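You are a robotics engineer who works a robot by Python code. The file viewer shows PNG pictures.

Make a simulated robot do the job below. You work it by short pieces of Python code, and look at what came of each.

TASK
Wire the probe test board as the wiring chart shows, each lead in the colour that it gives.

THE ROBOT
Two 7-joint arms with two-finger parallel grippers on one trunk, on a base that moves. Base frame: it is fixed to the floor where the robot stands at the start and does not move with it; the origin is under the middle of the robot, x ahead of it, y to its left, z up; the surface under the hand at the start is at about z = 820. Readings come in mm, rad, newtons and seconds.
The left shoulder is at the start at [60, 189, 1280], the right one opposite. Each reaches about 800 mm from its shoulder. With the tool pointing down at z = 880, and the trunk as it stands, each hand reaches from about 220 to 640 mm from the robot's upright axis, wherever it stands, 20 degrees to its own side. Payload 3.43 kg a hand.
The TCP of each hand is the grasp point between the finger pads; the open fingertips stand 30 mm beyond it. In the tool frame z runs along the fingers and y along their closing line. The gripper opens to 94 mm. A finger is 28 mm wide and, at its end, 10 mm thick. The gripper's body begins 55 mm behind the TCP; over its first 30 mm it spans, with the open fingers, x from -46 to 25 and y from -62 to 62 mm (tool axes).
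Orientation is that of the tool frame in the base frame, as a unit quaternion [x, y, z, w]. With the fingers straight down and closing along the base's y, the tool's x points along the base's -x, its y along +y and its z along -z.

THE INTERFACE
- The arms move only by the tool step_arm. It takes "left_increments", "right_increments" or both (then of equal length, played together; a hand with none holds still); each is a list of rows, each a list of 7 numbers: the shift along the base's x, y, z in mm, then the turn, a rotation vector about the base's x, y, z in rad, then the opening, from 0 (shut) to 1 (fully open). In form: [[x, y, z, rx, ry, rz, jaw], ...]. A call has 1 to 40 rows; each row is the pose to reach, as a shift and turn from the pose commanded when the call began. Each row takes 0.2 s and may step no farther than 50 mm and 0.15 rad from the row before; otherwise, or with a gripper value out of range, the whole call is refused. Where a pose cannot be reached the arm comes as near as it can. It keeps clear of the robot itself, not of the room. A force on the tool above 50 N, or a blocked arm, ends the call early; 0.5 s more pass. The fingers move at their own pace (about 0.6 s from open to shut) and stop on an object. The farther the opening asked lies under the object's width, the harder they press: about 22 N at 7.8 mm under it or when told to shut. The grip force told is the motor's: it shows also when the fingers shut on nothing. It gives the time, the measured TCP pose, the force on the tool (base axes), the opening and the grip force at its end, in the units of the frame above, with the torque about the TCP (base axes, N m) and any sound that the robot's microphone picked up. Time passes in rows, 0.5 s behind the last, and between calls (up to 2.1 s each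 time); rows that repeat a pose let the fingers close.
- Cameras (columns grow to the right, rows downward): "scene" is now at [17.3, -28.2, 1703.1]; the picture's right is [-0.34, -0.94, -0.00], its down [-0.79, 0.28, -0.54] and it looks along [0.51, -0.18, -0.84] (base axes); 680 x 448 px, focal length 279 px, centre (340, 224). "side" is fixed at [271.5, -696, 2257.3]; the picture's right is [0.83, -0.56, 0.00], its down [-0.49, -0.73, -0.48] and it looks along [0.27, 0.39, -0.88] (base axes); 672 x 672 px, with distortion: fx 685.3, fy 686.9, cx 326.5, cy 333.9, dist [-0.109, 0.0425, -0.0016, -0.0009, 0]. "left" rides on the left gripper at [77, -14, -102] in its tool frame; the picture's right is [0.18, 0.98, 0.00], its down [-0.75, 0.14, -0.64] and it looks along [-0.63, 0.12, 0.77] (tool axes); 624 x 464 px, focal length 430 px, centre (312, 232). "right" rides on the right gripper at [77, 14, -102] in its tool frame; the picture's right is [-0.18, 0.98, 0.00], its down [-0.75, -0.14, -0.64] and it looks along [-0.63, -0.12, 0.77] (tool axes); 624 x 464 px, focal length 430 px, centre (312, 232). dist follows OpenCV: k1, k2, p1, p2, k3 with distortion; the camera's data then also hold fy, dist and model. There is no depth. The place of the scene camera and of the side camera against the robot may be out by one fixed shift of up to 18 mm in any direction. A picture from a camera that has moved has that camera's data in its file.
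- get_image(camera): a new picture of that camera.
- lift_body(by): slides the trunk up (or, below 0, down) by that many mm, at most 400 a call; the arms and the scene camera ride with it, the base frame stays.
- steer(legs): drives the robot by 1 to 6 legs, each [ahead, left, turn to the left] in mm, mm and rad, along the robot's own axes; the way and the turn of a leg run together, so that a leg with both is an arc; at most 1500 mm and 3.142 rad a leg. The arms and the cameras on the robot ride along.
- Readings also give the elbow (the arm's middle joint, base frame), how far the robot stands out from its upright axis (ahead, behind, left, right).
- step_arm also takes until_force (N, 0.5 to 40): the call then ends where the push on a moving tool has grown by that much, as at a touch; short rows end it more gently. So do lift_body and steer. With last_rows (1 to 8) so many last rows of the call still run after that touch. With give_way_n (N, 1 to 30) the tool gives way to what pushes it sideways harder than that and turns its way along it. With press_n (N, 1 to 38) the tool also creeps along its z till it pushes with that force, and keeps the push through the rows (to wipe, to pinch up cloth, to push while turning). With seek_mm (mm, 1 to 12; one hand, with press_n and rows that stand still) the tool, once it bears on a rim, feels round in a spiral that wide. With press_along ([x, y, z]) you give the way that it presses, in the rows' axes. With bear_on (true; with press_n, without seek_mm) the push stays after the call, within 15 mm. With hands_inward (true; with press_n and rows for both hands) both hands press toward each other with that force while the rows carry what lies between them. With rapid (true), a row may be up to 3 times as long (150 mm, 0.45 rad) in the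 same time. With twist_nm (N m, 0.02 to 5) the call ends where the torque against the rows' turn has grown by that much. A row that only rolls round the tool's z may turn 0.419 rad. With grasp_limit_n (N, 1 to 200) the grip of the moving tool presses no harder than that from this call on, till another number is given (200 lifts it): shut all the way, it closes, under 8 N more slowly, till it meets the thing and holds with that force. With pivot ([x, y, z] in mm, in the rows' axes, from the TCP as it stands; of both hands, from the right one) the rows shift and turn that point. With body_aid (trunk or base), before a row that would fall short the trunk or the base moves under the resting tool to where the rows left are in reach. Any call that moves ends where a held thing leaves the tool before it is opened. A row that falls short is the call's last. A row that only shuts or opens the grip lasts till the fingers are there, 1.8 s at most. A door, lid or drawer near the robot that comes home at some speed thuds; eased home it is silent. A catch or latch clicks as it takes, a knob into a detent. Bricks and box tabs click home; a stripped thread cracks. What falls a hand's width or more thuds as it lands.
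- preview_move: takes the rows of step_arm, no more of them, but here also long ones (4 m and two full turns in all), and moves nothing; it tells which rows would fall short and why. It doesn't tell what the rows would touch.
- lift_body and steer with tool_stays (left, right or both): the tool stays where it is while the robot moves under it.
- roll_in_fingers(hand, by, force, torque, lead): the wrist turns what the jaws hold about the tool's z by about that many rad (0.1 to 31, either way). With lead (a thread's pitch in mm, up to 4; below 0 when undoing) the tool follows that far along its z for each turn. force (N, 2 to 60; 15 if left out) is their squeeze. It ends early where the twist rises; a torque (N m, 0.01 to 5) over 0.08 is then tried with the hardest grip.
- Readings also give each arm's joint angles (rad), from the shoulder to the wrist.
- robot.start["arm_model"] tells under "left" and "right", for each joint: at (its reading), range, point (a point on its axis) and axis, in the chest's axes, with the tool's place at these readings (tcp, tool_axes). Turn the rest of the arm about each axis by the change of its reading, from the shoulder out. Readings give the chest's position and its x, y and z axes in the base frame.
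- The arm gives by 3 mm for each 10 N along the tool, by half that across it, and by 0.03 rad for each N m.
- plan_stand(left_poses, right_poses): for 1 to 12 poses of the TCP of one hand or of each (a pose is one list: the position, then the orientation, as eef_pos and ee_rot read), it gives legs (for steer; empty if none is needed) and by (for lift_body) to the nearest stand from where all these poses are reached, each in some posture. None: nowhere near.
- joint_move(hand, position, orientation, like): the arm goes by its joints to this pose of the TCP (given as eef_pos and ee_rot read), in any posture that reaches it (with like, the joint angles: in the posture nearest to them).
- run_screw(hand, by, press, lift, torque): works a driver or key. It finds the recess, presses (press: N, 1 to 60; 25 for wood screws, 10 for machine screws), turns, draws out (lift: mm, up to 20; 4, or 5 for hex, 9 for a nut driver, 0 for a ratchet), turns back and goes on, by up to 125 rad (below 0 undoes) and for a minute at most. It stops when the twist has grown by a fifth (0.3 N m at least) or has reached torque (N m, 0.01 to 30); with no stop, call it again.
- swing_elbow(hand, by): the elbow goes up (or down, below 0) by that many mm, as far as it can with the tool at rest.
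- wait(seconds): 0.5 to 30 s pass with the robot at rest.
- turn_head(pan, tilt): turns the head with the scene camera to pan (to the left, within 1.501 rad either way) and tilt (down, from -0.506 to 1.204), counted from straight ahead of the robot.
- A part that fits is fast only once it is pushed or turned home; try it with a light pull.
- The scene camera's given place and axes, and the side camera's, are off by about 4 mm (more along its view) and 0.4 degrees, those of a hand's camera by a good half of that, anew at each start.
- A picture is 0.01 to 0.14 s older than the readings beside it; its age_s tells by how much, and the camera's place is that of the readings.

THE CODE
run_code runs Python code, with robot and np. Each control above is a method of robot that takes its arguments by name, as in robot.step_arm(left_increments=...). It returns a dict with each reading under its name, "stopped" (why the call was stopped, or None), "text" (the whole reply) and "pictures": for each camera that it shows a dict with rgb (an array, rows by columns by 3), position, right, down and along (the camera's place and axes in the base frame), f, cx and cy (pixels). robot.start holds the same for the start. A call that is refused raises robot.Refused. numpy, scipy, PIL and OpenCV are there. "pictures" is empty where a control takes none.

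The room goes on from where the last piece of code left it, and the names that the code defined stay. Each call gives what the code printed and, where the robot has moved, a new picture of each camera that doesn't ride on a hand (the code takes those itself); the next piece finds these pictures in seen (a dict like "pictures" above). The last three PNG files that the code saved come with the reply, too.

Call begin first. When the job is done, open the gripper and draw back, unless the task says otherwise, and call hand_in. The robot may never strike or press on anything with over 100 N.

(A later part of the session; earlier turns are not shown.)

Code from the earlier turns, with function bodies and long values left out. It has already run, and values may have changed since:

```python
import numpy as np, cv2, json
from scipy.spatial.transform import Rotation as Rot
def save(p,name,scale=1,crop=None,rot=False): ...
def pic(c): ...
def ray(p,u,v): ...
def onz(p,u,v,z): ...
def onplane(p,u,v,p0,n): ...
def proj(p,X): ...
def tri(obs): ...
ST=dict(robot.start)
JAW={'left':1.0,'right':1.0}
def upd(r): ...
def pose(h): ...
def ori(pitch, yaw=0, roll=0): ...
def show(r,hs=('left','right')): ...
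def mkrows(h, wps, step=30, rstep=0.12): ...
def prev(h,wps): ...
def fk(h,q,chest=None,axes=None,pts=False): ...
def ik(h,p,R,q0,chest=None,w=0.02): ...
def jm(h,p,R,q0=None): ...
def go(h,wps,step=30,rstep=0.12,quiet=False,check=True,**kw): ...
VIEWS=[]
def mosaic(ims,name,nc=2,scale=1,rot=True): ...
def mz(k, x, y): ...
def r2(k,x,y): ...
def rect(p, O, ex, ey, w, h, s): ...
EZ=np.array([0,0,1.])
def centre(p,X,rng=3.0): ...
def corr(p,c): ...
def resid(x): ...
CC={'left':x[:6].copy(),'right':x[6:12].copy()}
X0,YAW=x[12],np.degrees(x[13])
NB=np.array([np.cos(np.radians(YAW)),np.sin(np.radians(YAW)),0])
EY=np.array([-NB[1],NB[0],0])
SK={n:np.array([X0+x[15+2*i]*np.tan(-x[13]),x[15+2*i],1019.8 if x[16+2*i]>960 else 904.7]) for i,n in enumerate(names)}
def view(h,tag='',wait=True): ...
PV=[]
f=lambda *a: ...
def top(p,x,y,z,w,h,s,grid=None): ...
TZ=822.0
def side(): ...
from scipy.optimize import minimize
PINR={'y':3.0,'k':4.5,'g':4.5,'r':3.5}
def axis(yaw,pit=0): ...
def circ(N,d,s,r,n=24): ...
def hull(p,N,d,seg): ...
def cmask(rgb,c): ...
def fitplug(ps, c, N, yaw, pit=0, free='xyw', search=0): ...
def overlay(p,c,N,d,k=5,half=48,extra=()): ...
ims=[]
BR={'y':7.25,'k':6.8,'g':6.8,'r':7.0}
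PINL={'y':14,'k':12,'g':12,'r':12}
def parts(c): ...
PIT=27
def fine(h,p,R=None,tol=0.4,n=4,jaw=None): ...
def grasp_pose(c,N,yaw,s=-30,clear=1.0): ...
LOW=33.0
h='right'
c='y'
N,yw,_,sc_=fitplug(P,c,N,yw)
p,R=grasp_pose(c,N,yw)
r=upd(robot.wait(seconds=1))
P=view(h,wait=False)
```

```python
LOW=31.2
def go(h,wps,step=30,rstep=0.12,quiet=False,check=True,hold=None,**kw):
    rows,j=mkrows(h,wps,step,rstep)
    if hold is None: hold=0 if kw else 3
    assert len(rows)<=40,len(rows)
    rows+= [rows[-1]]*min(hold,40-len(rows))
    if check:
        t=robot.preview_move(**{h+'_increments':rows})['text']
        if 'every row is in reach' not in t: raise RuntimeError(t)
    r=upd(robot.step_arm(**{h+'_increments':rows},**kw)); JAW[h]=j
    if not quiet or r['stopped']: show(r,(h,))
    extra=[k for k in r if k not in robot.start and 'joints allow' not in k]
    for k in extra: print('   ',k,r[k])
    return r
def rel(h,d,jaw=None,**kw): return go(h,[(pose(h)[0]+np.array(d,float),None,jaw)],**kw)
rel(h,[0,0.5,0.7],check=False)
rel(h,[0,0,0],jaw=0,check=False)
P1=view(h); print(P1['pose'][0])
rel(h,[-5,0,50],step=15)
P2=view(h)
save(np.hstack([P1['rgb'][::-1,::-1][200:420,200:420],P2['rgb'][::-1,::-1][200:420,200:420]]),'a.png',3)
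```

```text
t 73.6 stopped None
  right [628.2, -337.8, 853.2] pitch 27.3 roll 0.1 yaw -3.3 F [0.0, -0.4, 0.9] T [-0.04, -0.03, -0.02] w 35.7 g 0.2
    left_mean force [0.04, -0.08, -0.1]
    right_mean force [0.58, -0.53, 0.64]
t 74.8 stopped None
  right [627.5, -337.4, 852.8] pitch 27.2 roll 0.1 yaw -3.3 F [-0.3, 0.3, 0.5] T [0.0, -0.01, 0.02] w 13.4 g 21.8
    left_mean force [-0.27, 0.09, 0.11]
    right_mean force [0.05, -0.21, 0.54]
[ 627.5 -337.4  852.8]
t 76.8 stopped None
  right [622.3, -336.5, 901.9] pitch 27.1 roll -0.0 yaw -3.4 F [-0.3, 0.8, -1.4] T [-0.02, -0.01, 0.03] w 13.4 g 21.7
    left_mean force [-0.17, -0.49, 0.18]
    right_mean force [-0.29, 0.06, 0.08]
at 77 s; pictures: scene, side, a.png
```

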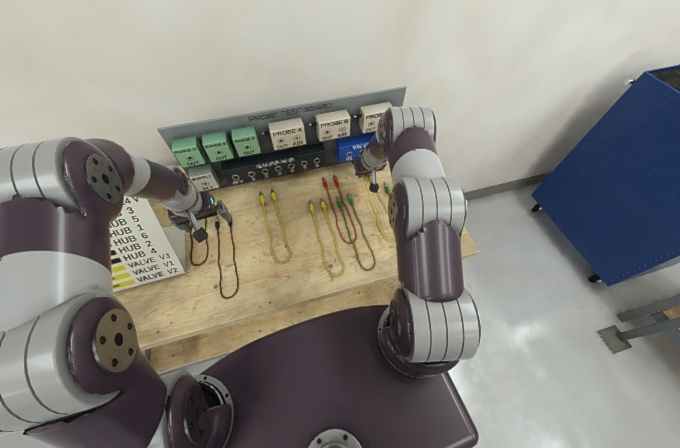

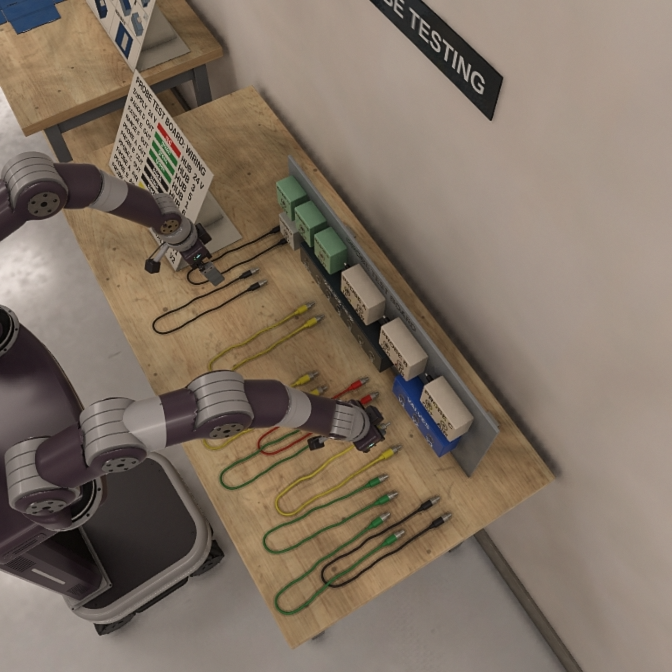

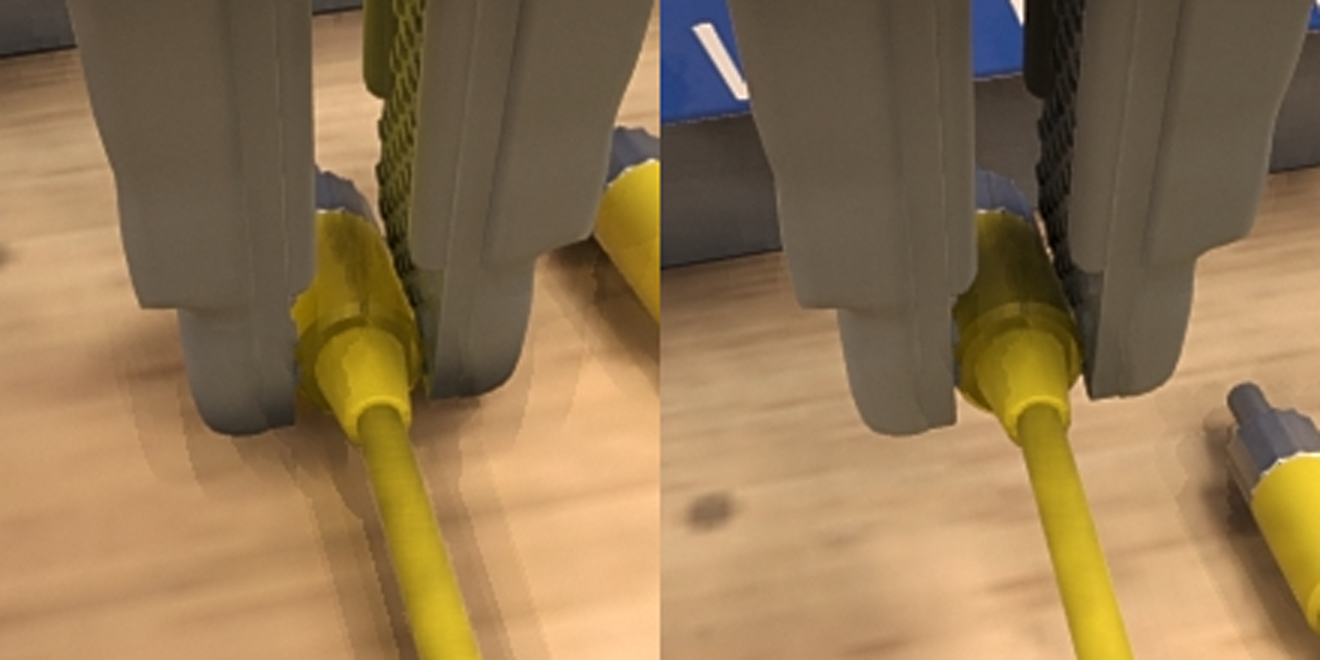

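```python
_go=go
def go(h,wps,step=30,rstep=0.12,quiet=False,check=True,hold=None,**kw):
    rows,j=mkrows(h,wps,step,rstep)
    if hold is None: hold=0 if kw else 3
    assert len(rows)<=40,len(rows)
    rows+= [rows[-1]]*min(hold,40-len(rows))
    if check:
        t=robot.preview_move(**{h+'_increments':rows})['text']
        if 'every row is in reach' not in t: raise RuntimeError(t)
    r=upd(robot.step_arm(**{h+'_increments':rows},**kw)); JAW[h]=j
    if not quiet or r['stopped']: show(r,(h,))
    for k in r:
        if k not in robot.start and 'joints allow' not in k and 'mean force' not in k: print('   ',k,r[k])
    return r
HELD={}
p1,R1=P1['pose']
Nw=np.array([658.3,0,829.2]); dw=axis(-3.3); Nt=R1.inv().apply([Nw[0]-p1[0],(Nw[0]-p1[0])*dw[1],Nw[2]-p1[2]]); Nt[1]=0
dt=R1.inv().apply(dw); dt[1]=0; dt/=np.linalg.norm(dt)
HELD[h]=dict(c=c,N=Nt,d=dt); print(HELD)
def held_world(h,ps=None):
    p,R=pose(h) if ps is None else ps; return p+R.apply(HELD[h]['N']),R.apply(HELD[h]['d'])
def pose_for(h,Nw,yaw=None):
    dt=HELD[h]['d']; pit=np.degrees(np.arctan2(dt[2],-dt[0])); R=ori(pit,YAW if yaw is None else yaw)
    return np.array(Nw)-R.apply(HELD[h]['N']),R
def sockcheck(P,ns,name=None):
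    out={};ims=[]
    for n in ns:
        X,cst=centre(P,SK[n],3); e=X-SK[n]; out[n]=(round(e@EY,1),round(e[2],1),round(float(cst),2))
        im=rect(P,SK[n],-EY,-EZ,40,40,5).copy(); cv2.drawMarker(im,(100,100),(0,255,255),0,12); ims.append(im)
    if name: mosaic(ims,name,len(ims),rot=False)
    return out
p,R=pose_for(h,SK['V1']-NB*20)
go(h,[(p-NB*30,R)]); P=view(h); print(sockcheck(P,['V1','V2','V3']))
go(h,[(p,R)],step=10); print(fine(h,p,R))
P=view(h); print(sockcheck(P,['V2','V3'],'c.png'))
save(P,'a.png',2,rot=True)
Nn,dd=held_world(h); save(overlay(P,c,Nn,dd,extra=[circ(SK['V1'],NB,0,11.5),circ(SK['V1'],NB,0,3.5)]),'b.png')
```

```text
{'right': {'c': 'y', 'N': array([-16.647,   0.   ,  35.094]), 'd': array([-0.889,  0.   ,  0.457])}}
t 78.4 stopped None
  right [635.3, -314.1, 928.5] pitch 27.1 roll 0.1 yaw -2.8 F [-0.2, -0.7, -0.4] T [0.01, 0.02, -0.01] w 13.4 g 22.2
{'V1': (np.float64(0.2), np.float64(0.9), 0.82), 'V2': (np.float64(-3.4), np.float64(-0.3), 0.87), 'V3': (np.float64(-1.6), np.float64(1.1), 0.22)}
t 80.2 stopped None
  right [664.5, -313.4, 930.0] pitch 27.5 roll 0.1 yaw -3.3 F [0.5, 0.0, -0.7] T [-0.03, -0.01, 0.02] w 13.4 g 21.5
[-0.4  1.2 -0.9]
{'V2': (np.float64(-0.2), np.float64(0.2), 0.28), 'V3': (np.float64(-0.1), np.float64(0.3), 0.21)}
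at 87 s; pictures: scene, side, c.png, a.png, b.png
```

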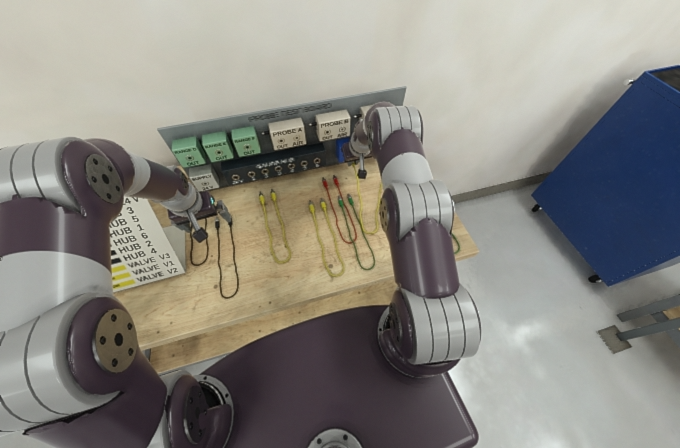

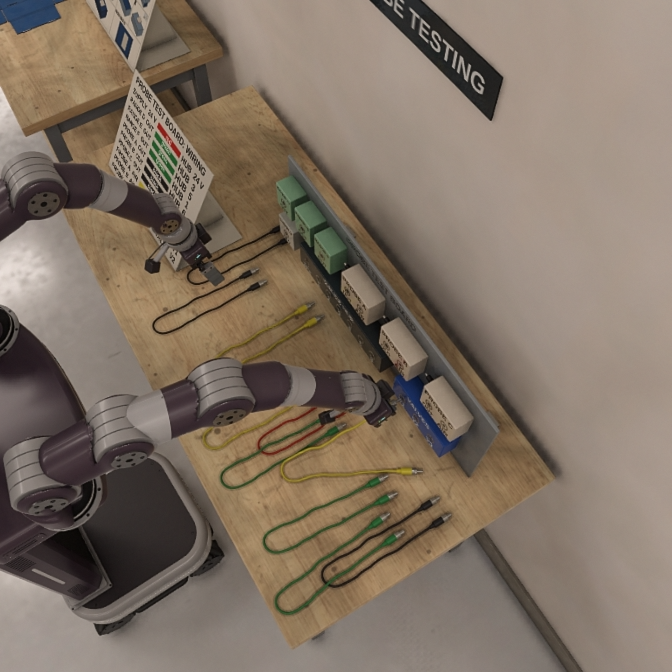

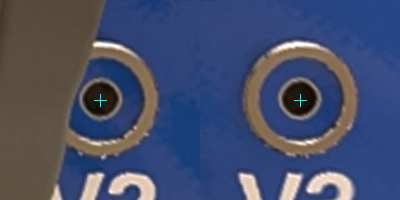

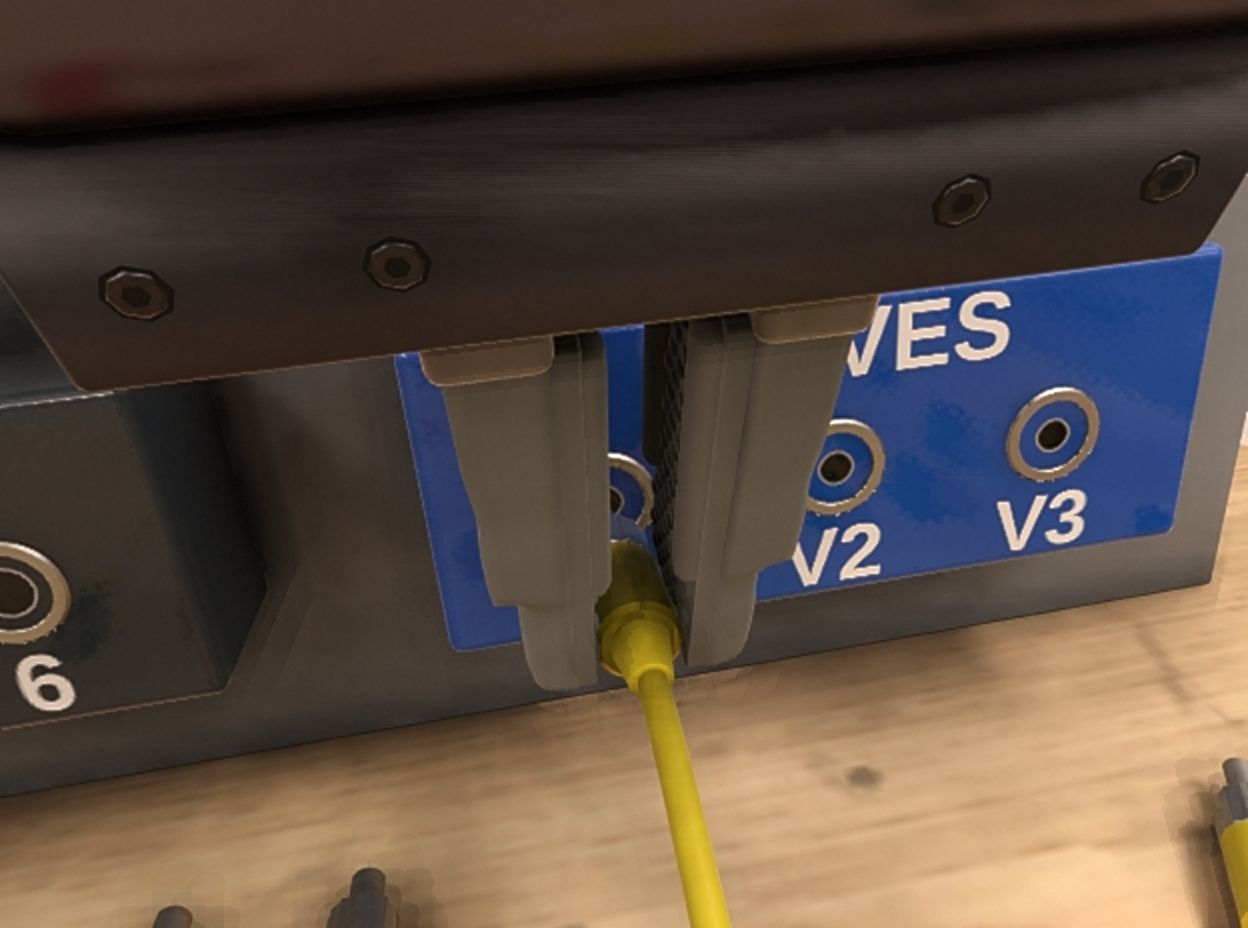

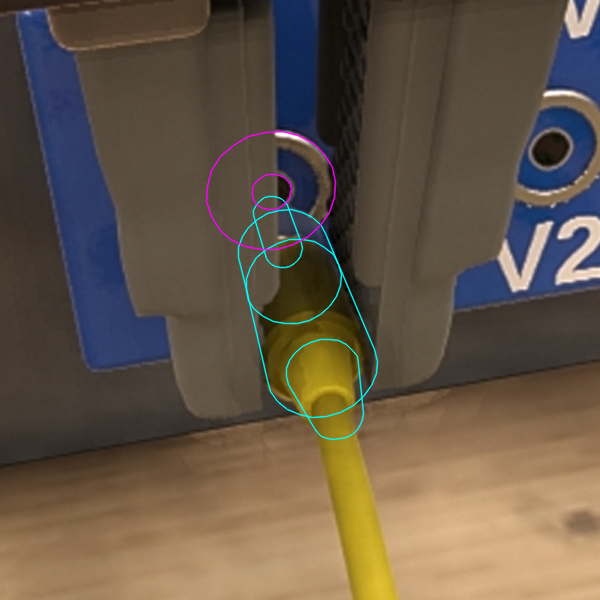

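```python
for v in VIEWS[:12]+PV+[P1,P2,P]:
    p0,R0_=v['pose']; Rc=Rot.from_matrix(np.array([v['right'],v['down'],v['along']]).T)
    print(v['hand'],R0_.inv().apply(v['position']-p0).round(2),np.degrees((R0_.inv()*Rc).as_rotvec()).round(2))
for i in range(4):
    r=robot.wait(seconds=0.5); q=pic('right'); print(r['right_eef_pos'],r['right_ee_rot'],q['position'],r['right_joint angles'])
```

```text
right [  75.75   15.16 -101.67] [-29.07 -35.    96.06]
right [  75.95   17.55 -100.99] [-28.81 -35.1   95.99]
right [  77.4    15.2  -102.14] [-28.89 -34.92  96.08]
right [  76.49   15.5  -101.49] [-28.99 -34.81  96.19]
right [  76.97   15.4  -103.04] [-28.94 -34.92  96.1 ]
right [  75.77   16.34 -101.93] [-29.02 -34.96  96.04]
left [  76.    -15.45 -100.76] [-33.13 -27.62  75.88]
left [  76.79  -14.28 -100.47] [-33.22 -27.59  75.86]
left [  78.48  -14.76 -101.26] [-32.94 -27.68  76.05]
left [  75.73  -14.31 -101.38] [-33.29 -27.5   75.8 ]
left [  76.66  -15.39 -101.46] [-33.27 -27.47  75.92]
left [  77.1   -16.09 -102.32] [-33.23 -27.62  76.03]
left [  76.56  -12.87 -101.06] [-33.2  -27.65  75.87]
left [  77.08  -12.65 -102.82] [-33.06 -27.61  75.93]
left [  75.77  -12.41 -100.5 ] [-33.08 -27.57  76.08]
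left [  77.85  -14.17 -100.98] [-33.06 -27.75  75.93]
right [  75.21   14.78 -103.21] [-29.01 -35.04  95.98]
right [  75.96   16.1  -102.98] [-29.07 -34.88  95.97]
right [  75.01   15.61 -102.45] [-28.95 -34.93  95.91]
[664.9, -313.3, 927.5] [0.029, 0.971, -0.006, 0.236] [ 552.7 -291.   984.3] [0.229, 1.189, 0.066, 1.117, 0.265, 0.305, -0.405]
[664.9, -313.3, 927.5] [0.029, 0.971, -0.006, 0.236] [ 552.7 -291.   984.3] [0.229, 1.189, 0.066, 1.117, 0.265, 0.305, -0.405]
[664.9, -313.3, 927.5] [0.029, 0.971, -0.006, 0.236] [ 552.7 -291.   984.3] [0.229, 1.189, 0.066, 1.117, 0.265, 0.305, -0.405]
[664.9, -313.3, 927.5] [0.029, 0.971, -0.006, 0.236] [ 552.7 -291.   984.3] [0.229, 1.189, 0.066, 1.117, 0.265, 0.305, -0.405]
at 89 s; pictures: scene, side
```

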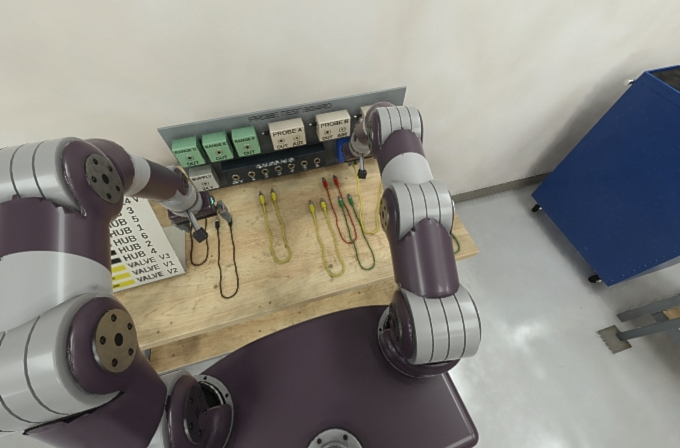

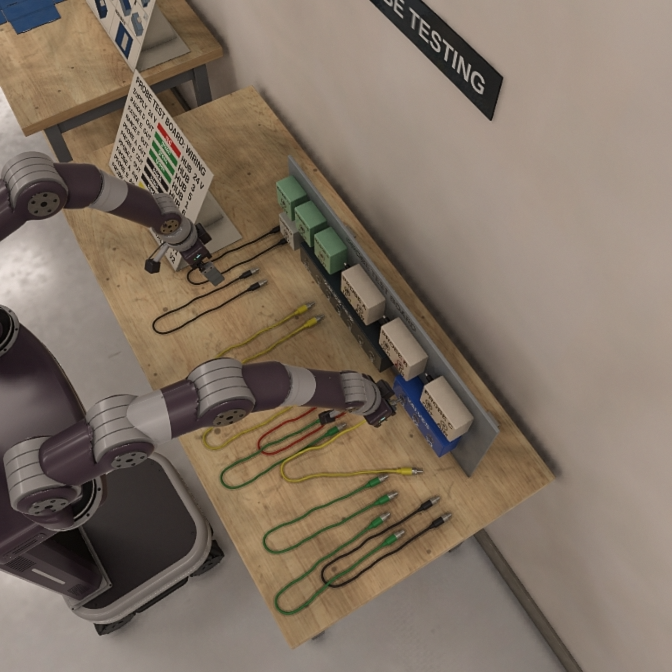

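```python
CT={}
for hh in('left','right'):
    vs=[v for v in [corr(v,CC[v['hand']]) for v in VIEWS[:12]]+PV+[P1,P2,P] if v['hand']==hh]
    Rm=Rot.concatenate([v['pose'][1].inv()*Rot.from_matrix(np.array([v['right'],v['down'],v['along']]).T) for v in vs]).mean()
    CT[hh]=(np.array([76.5,14.3 if hh=='right' else -14.2,-101.8]),Rm)
def campose(v):
    t,Rm=CT[v['hand']]; R=Rot.from_matrix(np.array([v['right'],v['down'],v['along']]).T)*Rm.inv()
    return v['position']-R.apply(t),R
def pose(h):
    v=corr(pic(h),CC[h]); v['hand']=h; return campose(v)
def view(h,tag='',wait=False):
    if wait: upd(robot.wait(seconds=0.5))
    p=corr(pic(h),CC[h]); p['hand']=h; p['pose']=campose(p); p['tag']=tag; p['q']=ST[h+'_joint angles']; return p
P1['pose']=campose(P1); print(P1['pose'][0], pose(h)[0])
def overlay(p,c,N,d,half=30,extra=(),size=600):
    uv=proj(p,N-d*17); rr=half*p['f']/np.linalg.norm(N-p['position']); k=size/(2*rr); x0,y0=uv[0]-rr,uv[1]-rr
    im=cv2.warpAffine(p['rgb'],np.float32([[k,0,-x0*k],[0,k,-y0*k]]),(size,size),flags=cv2.INTER_CUBIC)
    if c=='k': im=(255*(im/255.)**.6).astype(np.uint8)
    for part,seg in parts(c).items():
        for s_,r_ in seg:
            for q in (proj(p,circ(N,d,s_,r_,36))-[x0,y0])*k: cv2.circle(im,(int(round(q[0])),int(round(q[1]))),1,(0,255,255),-1)
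    for E in extra:
        cv2.polylines(im,[np.int32(np.round((proj(p,E)-[x0,y0])*k))],True,(255,0,255),1,cv2.LINE_AA)
    return np.ascontiguousarray(im[::-1,::-1]) if p.get('hand') else im
p1,R1=P1['pose']; dw=R1.apply(dt); N1=p1+R1.apply([-16.6,0,35]); N1+=R1.apply([0,0,1])*(829.25-N1[2])/R1.apply([0,0,1])[2]
print(N1)
save(np.hstack([overlay(P1,'y',N1,dw),overlay(PV[0],'y',*(lambda r:(r[0],axis(r[1])))(fitplug(PV[0],'y',(703,-16,829.25),-2)))]),'a.png')
save(top(PV[0],685,-15,836.5,30,70,14,5),'b.png')
```

```text
[ 628.046 -336.965  854.677] [ 665.949 -311.926  928.605]
[ 659.74  -338.755  829.25 ]
at 89 s; pictures: a.png, b.png
```

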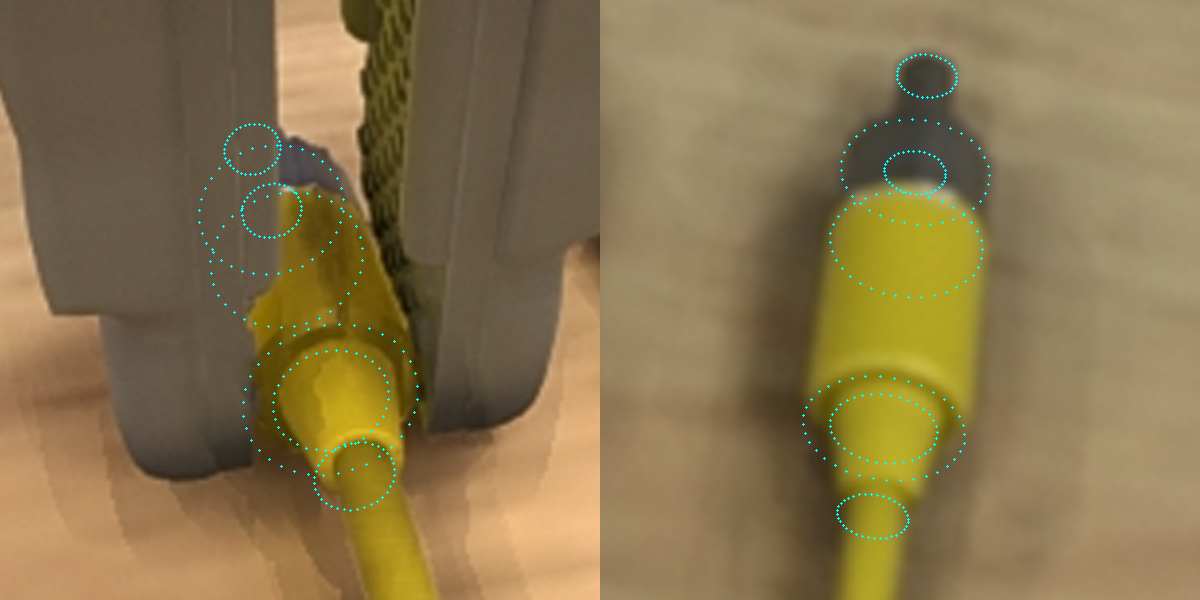

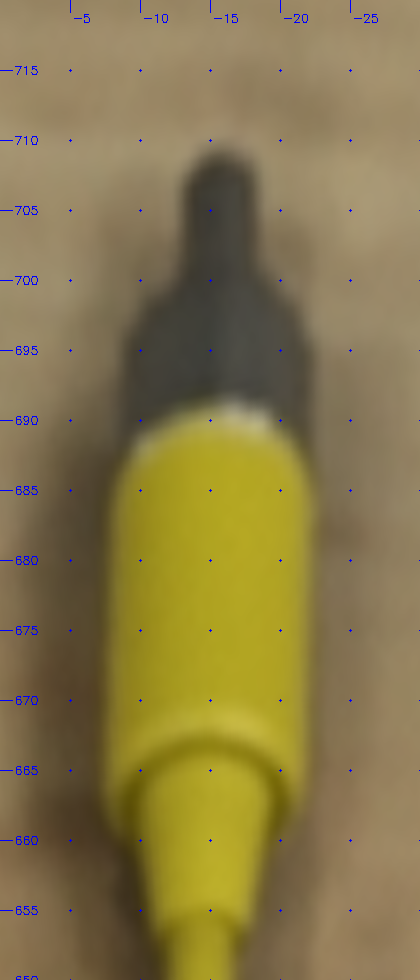

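```python
BR['y']=7.5; TZ=822.2
CT['right'][0][1]=15.0
P1['pose']=campose(P1); p1,R1=P1['pose']
Nt=R1.inv().apply(axis(-3.3)*(660.3-p1[0])+[0,0,829.7-p1[2]]); Nt[1]=0
dt=R1.inv().apply(axis(-3.3)); dt[1]=0; dt/=np.linalg.norm(dt)
HELD[h]=dict(c=c,N=Nt,d=dt); print(HELD)
p,R=pose_for(h,SK['V1']-NB*19); print(fine(h,p,R,tol=0.5))
def state(h,n):
    Nw,dw=held_world(h); e=Nw-SK[n]; return 'depth %.1f y %.1f z %.1f'%(e@NB,e@EY,e[2])
print(state(h,'V1'))
r=rel(h,NB*24,step=1.5,until_force=6,check=False); print(r['text'].splitlines()[-1])
r=upd(robot.wait(seconds=0.6)); show(r,(h,)); print(state(h,'V1'))
P=view(h); save(P,'a.png',2,rot=True); save(overlay(P,c,*held_world(h),extra=[circ(SK['V1'],NB,0,11.5)]),'b.png')
```

```text
{'right': {'c': 'y', 'N': array([-17.294,   0.   ,  36.981]), 'd': array([-0.889,  0.   ,  0.457])}}
[0.6 1.  0.2]
depth -18.5 y 0.8 z 0.2
t 97.0 stopped stopped in row 10 (right hand): the force on the tool changed by as much as was asked; the commanded pose now lies on the row's line, as far along as the tool got
  right [677.0, -314.0, 930.5] pitch 27.0 roll -0.5 yaw -3.4 F [-1.8, 0.2, 0.1] T [-0.01, 0.03, -0.01] w 13.3 g 22.0
    stopped in row 10 (right hand) the force on the tool changed by as much as was asked; the commanded pose now lies on the row's line, as far along as the tool got
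stopped in row 10 (right hand): the force on the tool changed by as much as was asked; the commanded pose now lies on the row's line, as far along as the tool got
t 97.5 stopped None
  right [677.0, -314.0, 930.5] pitch 27.1 roll -0.4 yaw -3.3 F [-1.3, -0.7, 0.7] T [0.0, 0.0, -0.02] w 13.3 g 21.9
depth -6.6 y 1.3 z 1.5
at 98 s; pictures: scene, side, a.png, b.png
```

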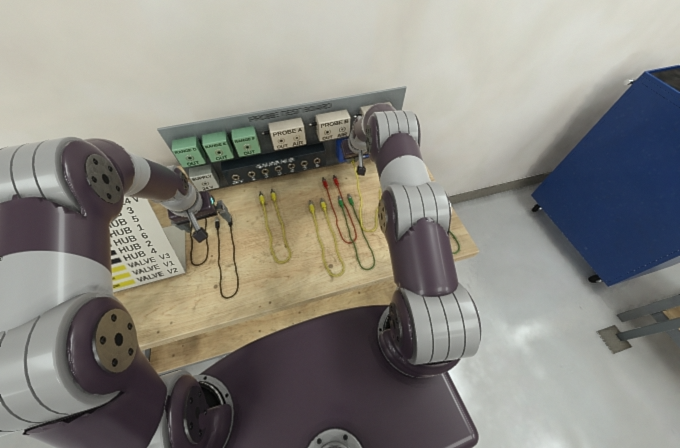

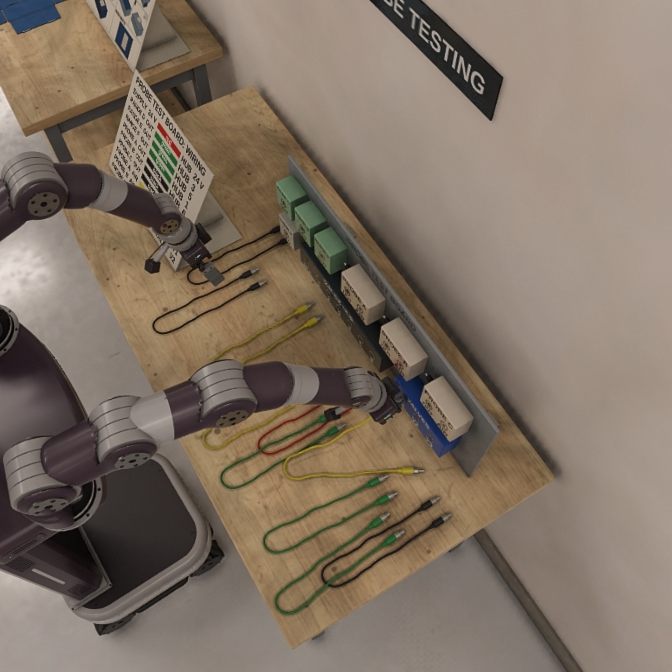

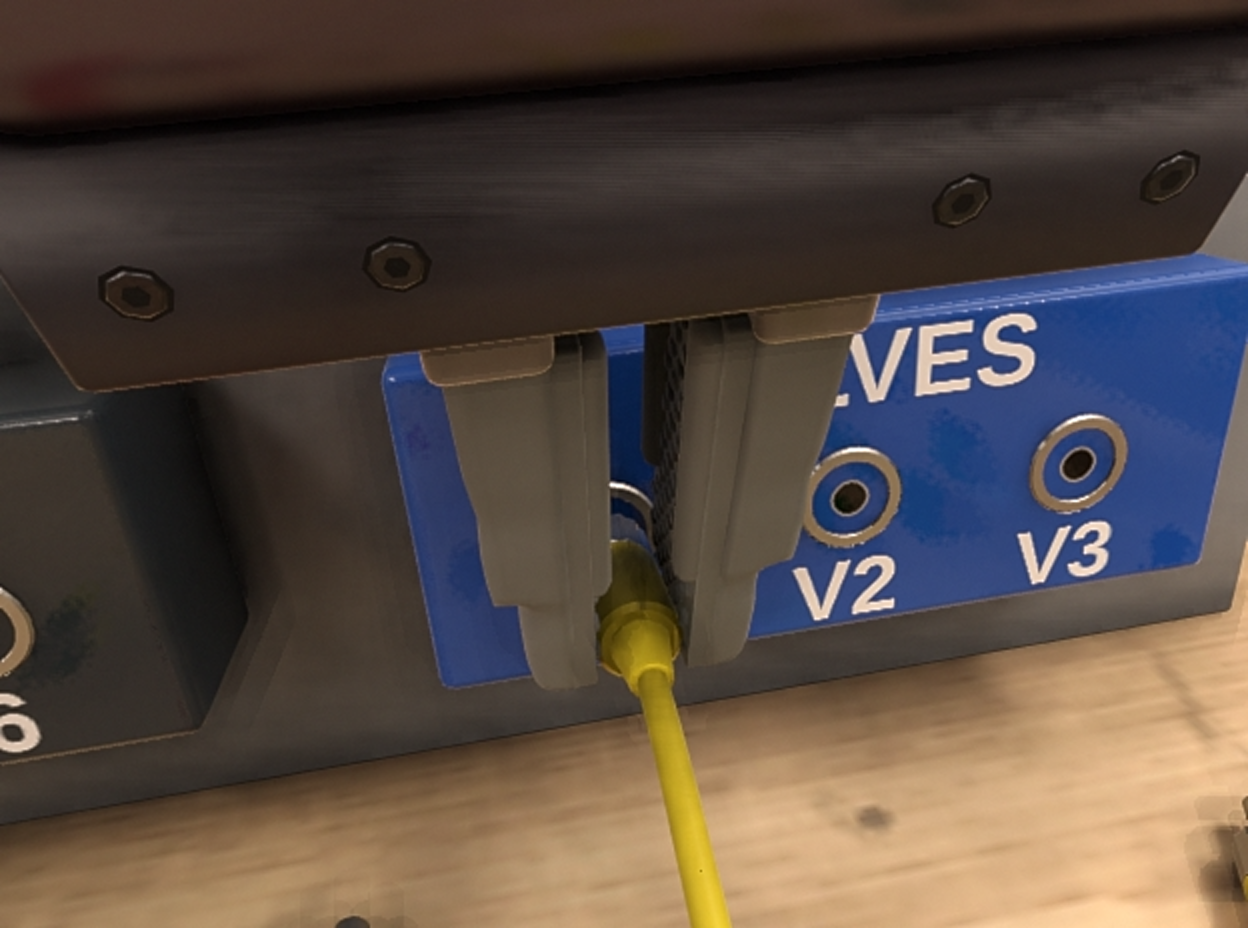

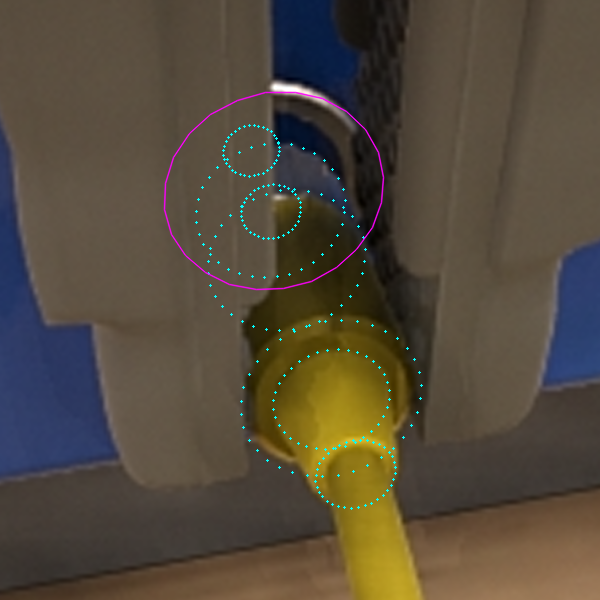

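```python
r=rel(h,NB*14,step=1.0,until_force=20,check=False); print(r['text'].splitlines()[-2:])
r=upd(robot.wait(seconds=0.6)); show(r,(h,)); print(state(h,'V1'))
P=view(h); save(overlay(P,c,*held_world(h),extra=[circ(SK['V1'],NB,0,11.5)]),'b.png')
```

```text
t 100.7 stopped None
  right [682.4, -315.9, 930.8] pitch 26.3 roll -0.4 yaw -3.3 F [-17.3, 0.9, 3.5] T [-0.01, 0.25, -0.06] w 13.4 g 22.3
   heard snap
    heard snap
['head pan, tilt: [-0.344, 0.995]', 'heard: snap']
t 101.2 stopped None
  right [682.4, -315.9, 930.9] pitch 26.1 roll -0.4 yaw -3.3 F [-16.8, 0.8, 3.6] T [0.01, 0.26, -0.04] w 13.3 g 21.7
depth -1.0 y 1.7 z 1.1
at 101 s; pictures: scene, side, b.png
```

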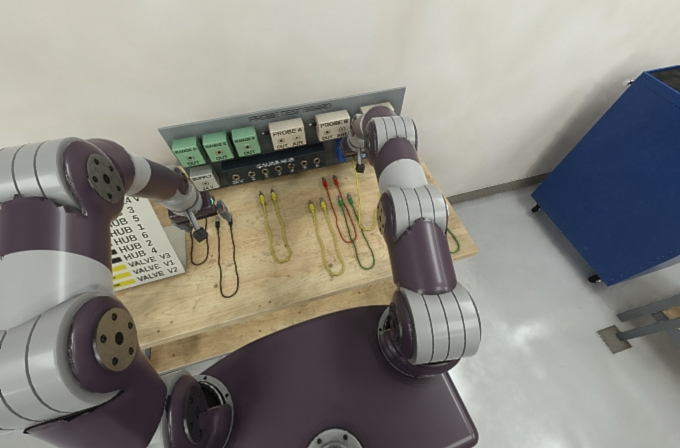

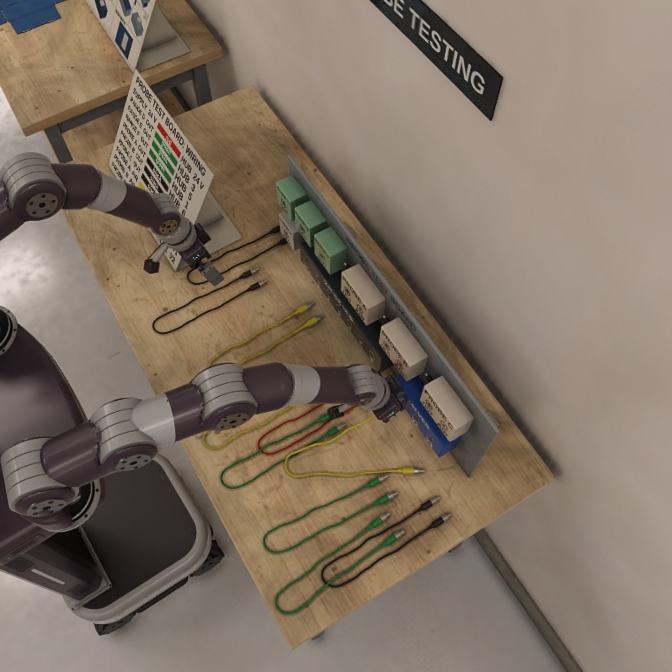

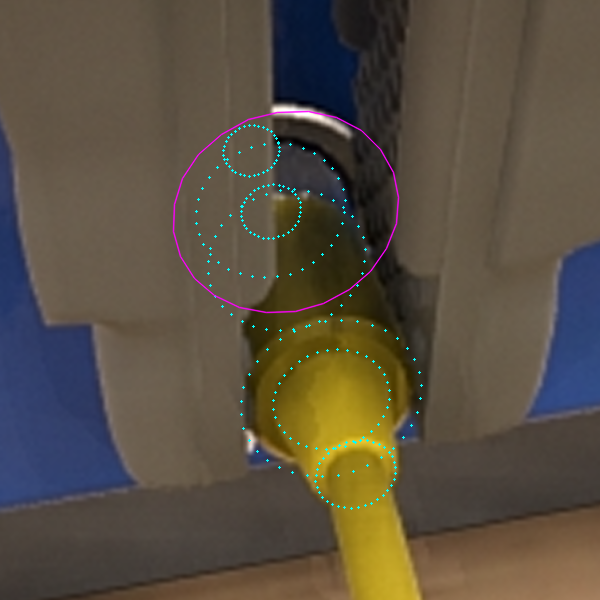

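```python
def raw(h,d,jaw=None,n=1,hold=3,**kw):
    j=JAW[h] if jaw is None else jaw
    rows=[[float(x)*(i+1)/n for x in d]+[0.,0.,0.,j] for i in range(n)]; rows+=[rows[-1]]*hold
    r=upd(robot.step_arm(**{h+'_increments':rows},**kw)); JAW[h]=j
    if 'heard' in r: print('   HEARD',r['heard'])
    return r
def F(r,h): return np.array(r.get(h+'_mean force',r[h+'_ft_force']))
r=raw(h,-NB*8,n=4); print(F(r,h),state(h,'V1'))
r=raw(h,-NB*2.5,n=2); print(F(r,h),state(h,'V1'))
```

```text
[-0.11 -2.05  1.  ] depth -1.6 y 0.5 z 1.5
[ 6.67 -0.45  0.26] depth -1.4 y 1.1 z 0.2
at 104 s; pictures: scene, side
```

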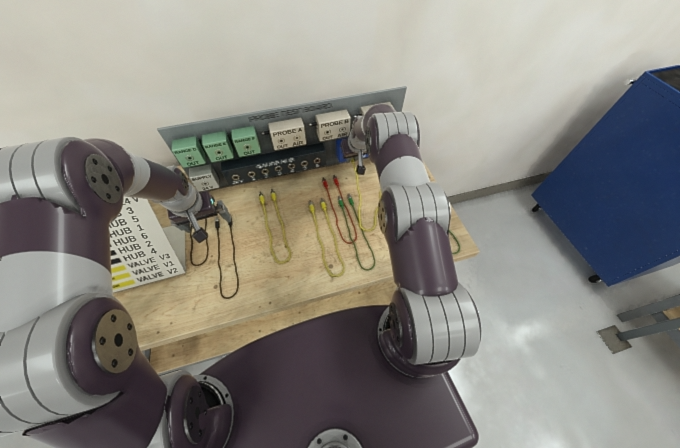

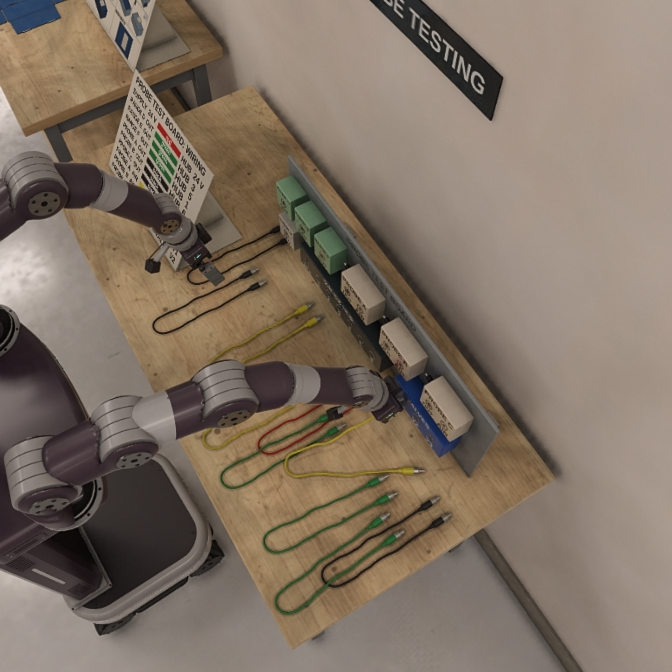

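```python
r=raw(h,NB*2.5,n=2); print(F(r,h))
r=raw(h,[0,0,0],jaw=0.33)
p,R=pose(h)
go(h,[(p-R.apply([0,0,1])*45,None),((590,-400,990),ori(PIT,-10))],step=20)
P=view(h); save(P,'a.png',2,rot=True)
save(top(P,660,-420,829.7,160,160,5,20),'b.png')
save(top(side(),540,-300,825,700,600,1.6,50),'c.png')
```

```text
[ 2.44  0.05 -0.71]
t 108.6 stopped None
  right [590.5, -401.7, 989.7] pitch 26.9 roll 0.1 yaw -9.7 F [-0.9, 0.3, -0.1] T [-0.04, 0.0, 0.0] w 31.5 g 0.1
at 109 s; pictures: scene, side, a.png, b.png, c.png
```

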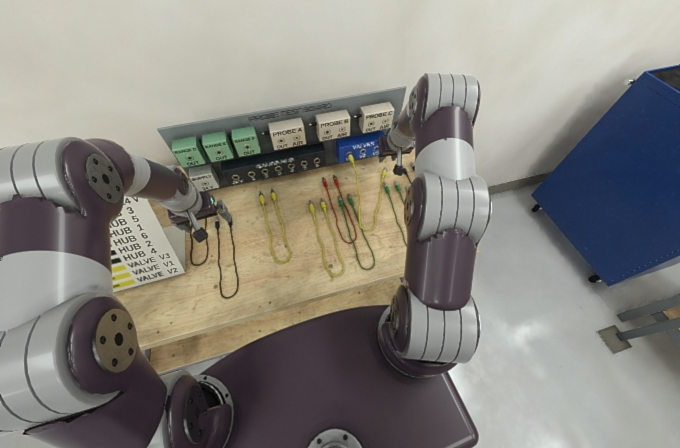

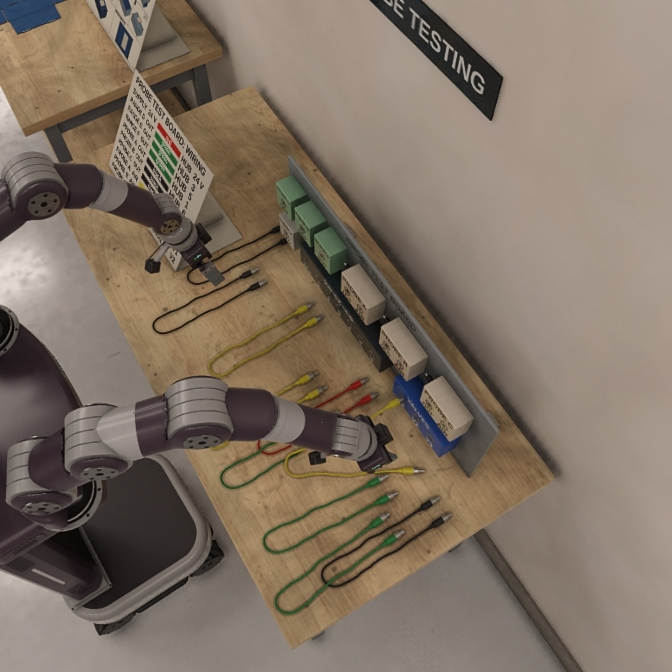

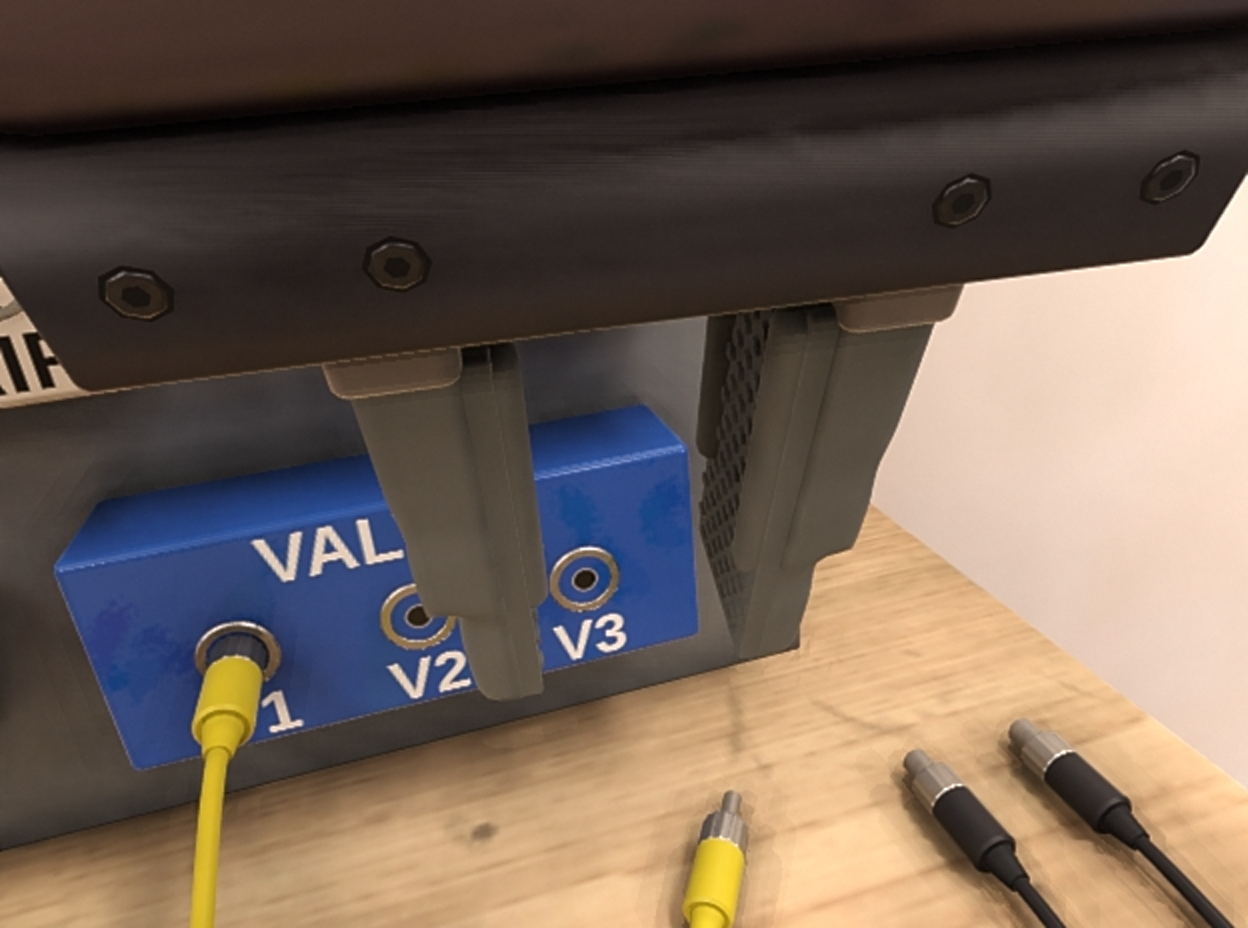

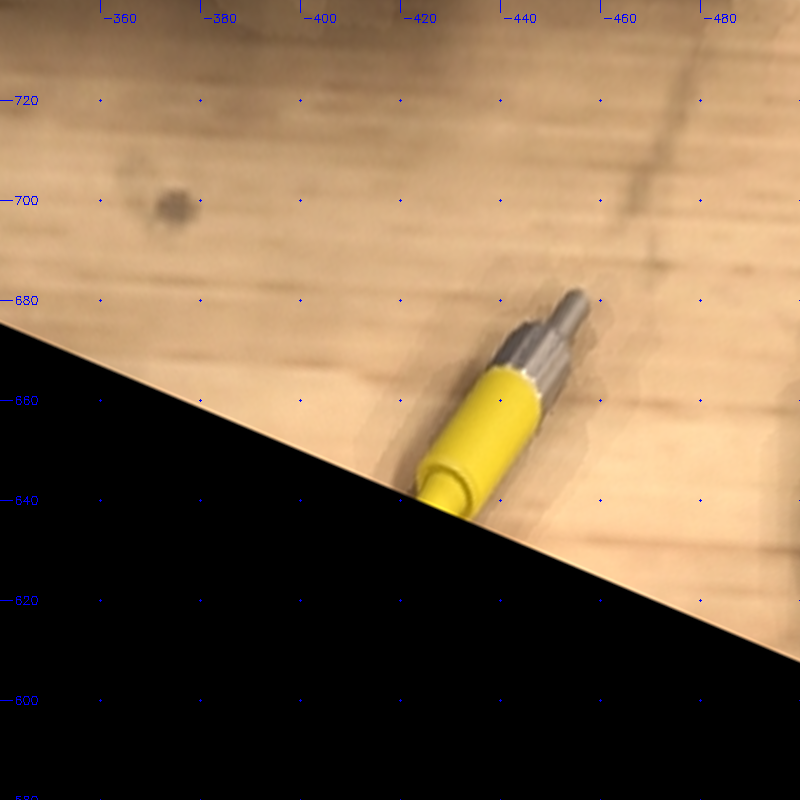

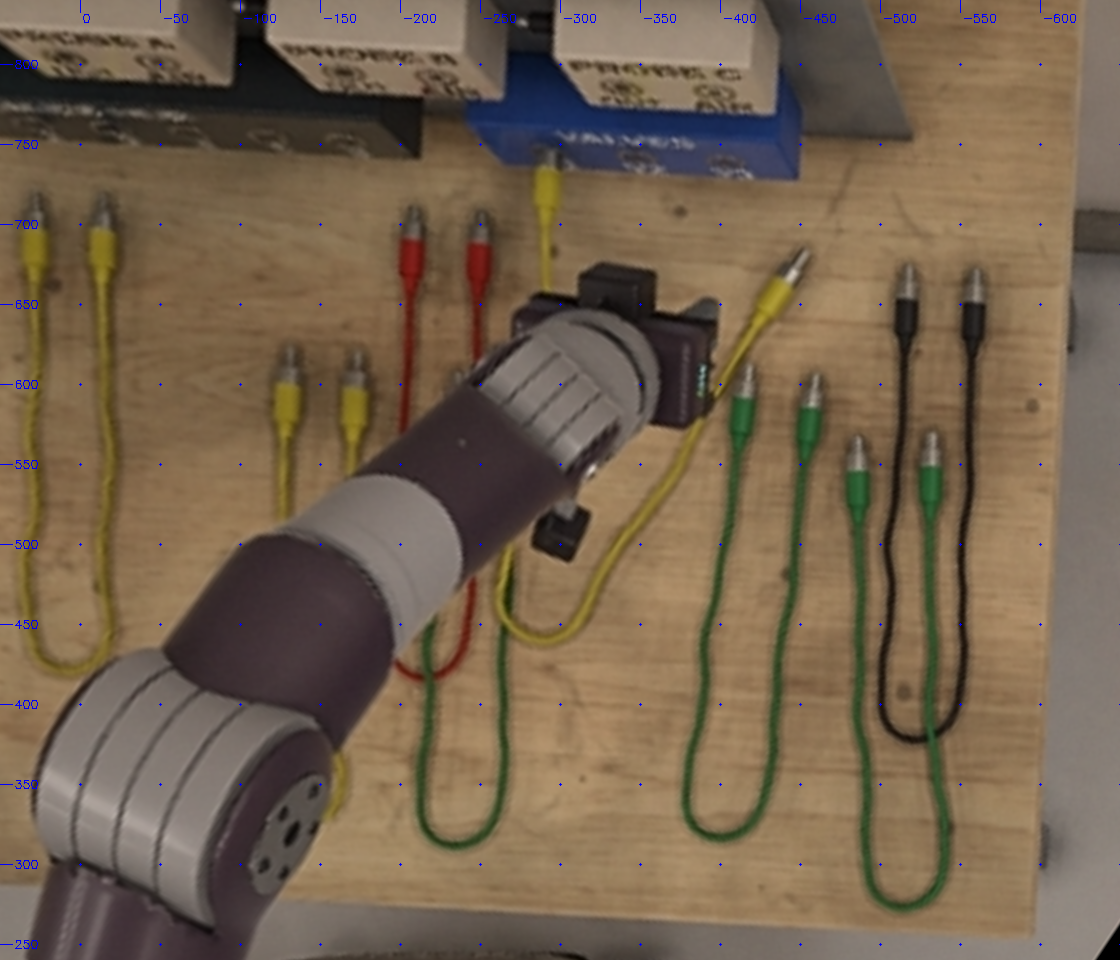

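```python
go('right',[((520,-500,1080),ori(PIT,-20))],quiet=True)
go('left',[((520,60,1020),ori(20,-20)),((540,-30,990),ori(25,-70))])
print(ST['left_joint angles'])
P=view('left'); save(P,'a.png',2,rot=True)
save(top(side(),540,-300,825,700,600,1.6,50),'c.png')
```

```text
t 113.8 stopped None
  left [538.0, -29.6, 990.0] pitch 24.9 roll -0.2 yaw -69.8 F [0.1, 0.1, 0.2] T [0.01, 0.0, -0.04] w 93.9 g 0.1
[-0.297, 0.578, 0.782, 0.981, 0.618, 0.621, -1.398]
at 114 s; pictures: scene, side, a.png, c.png
```

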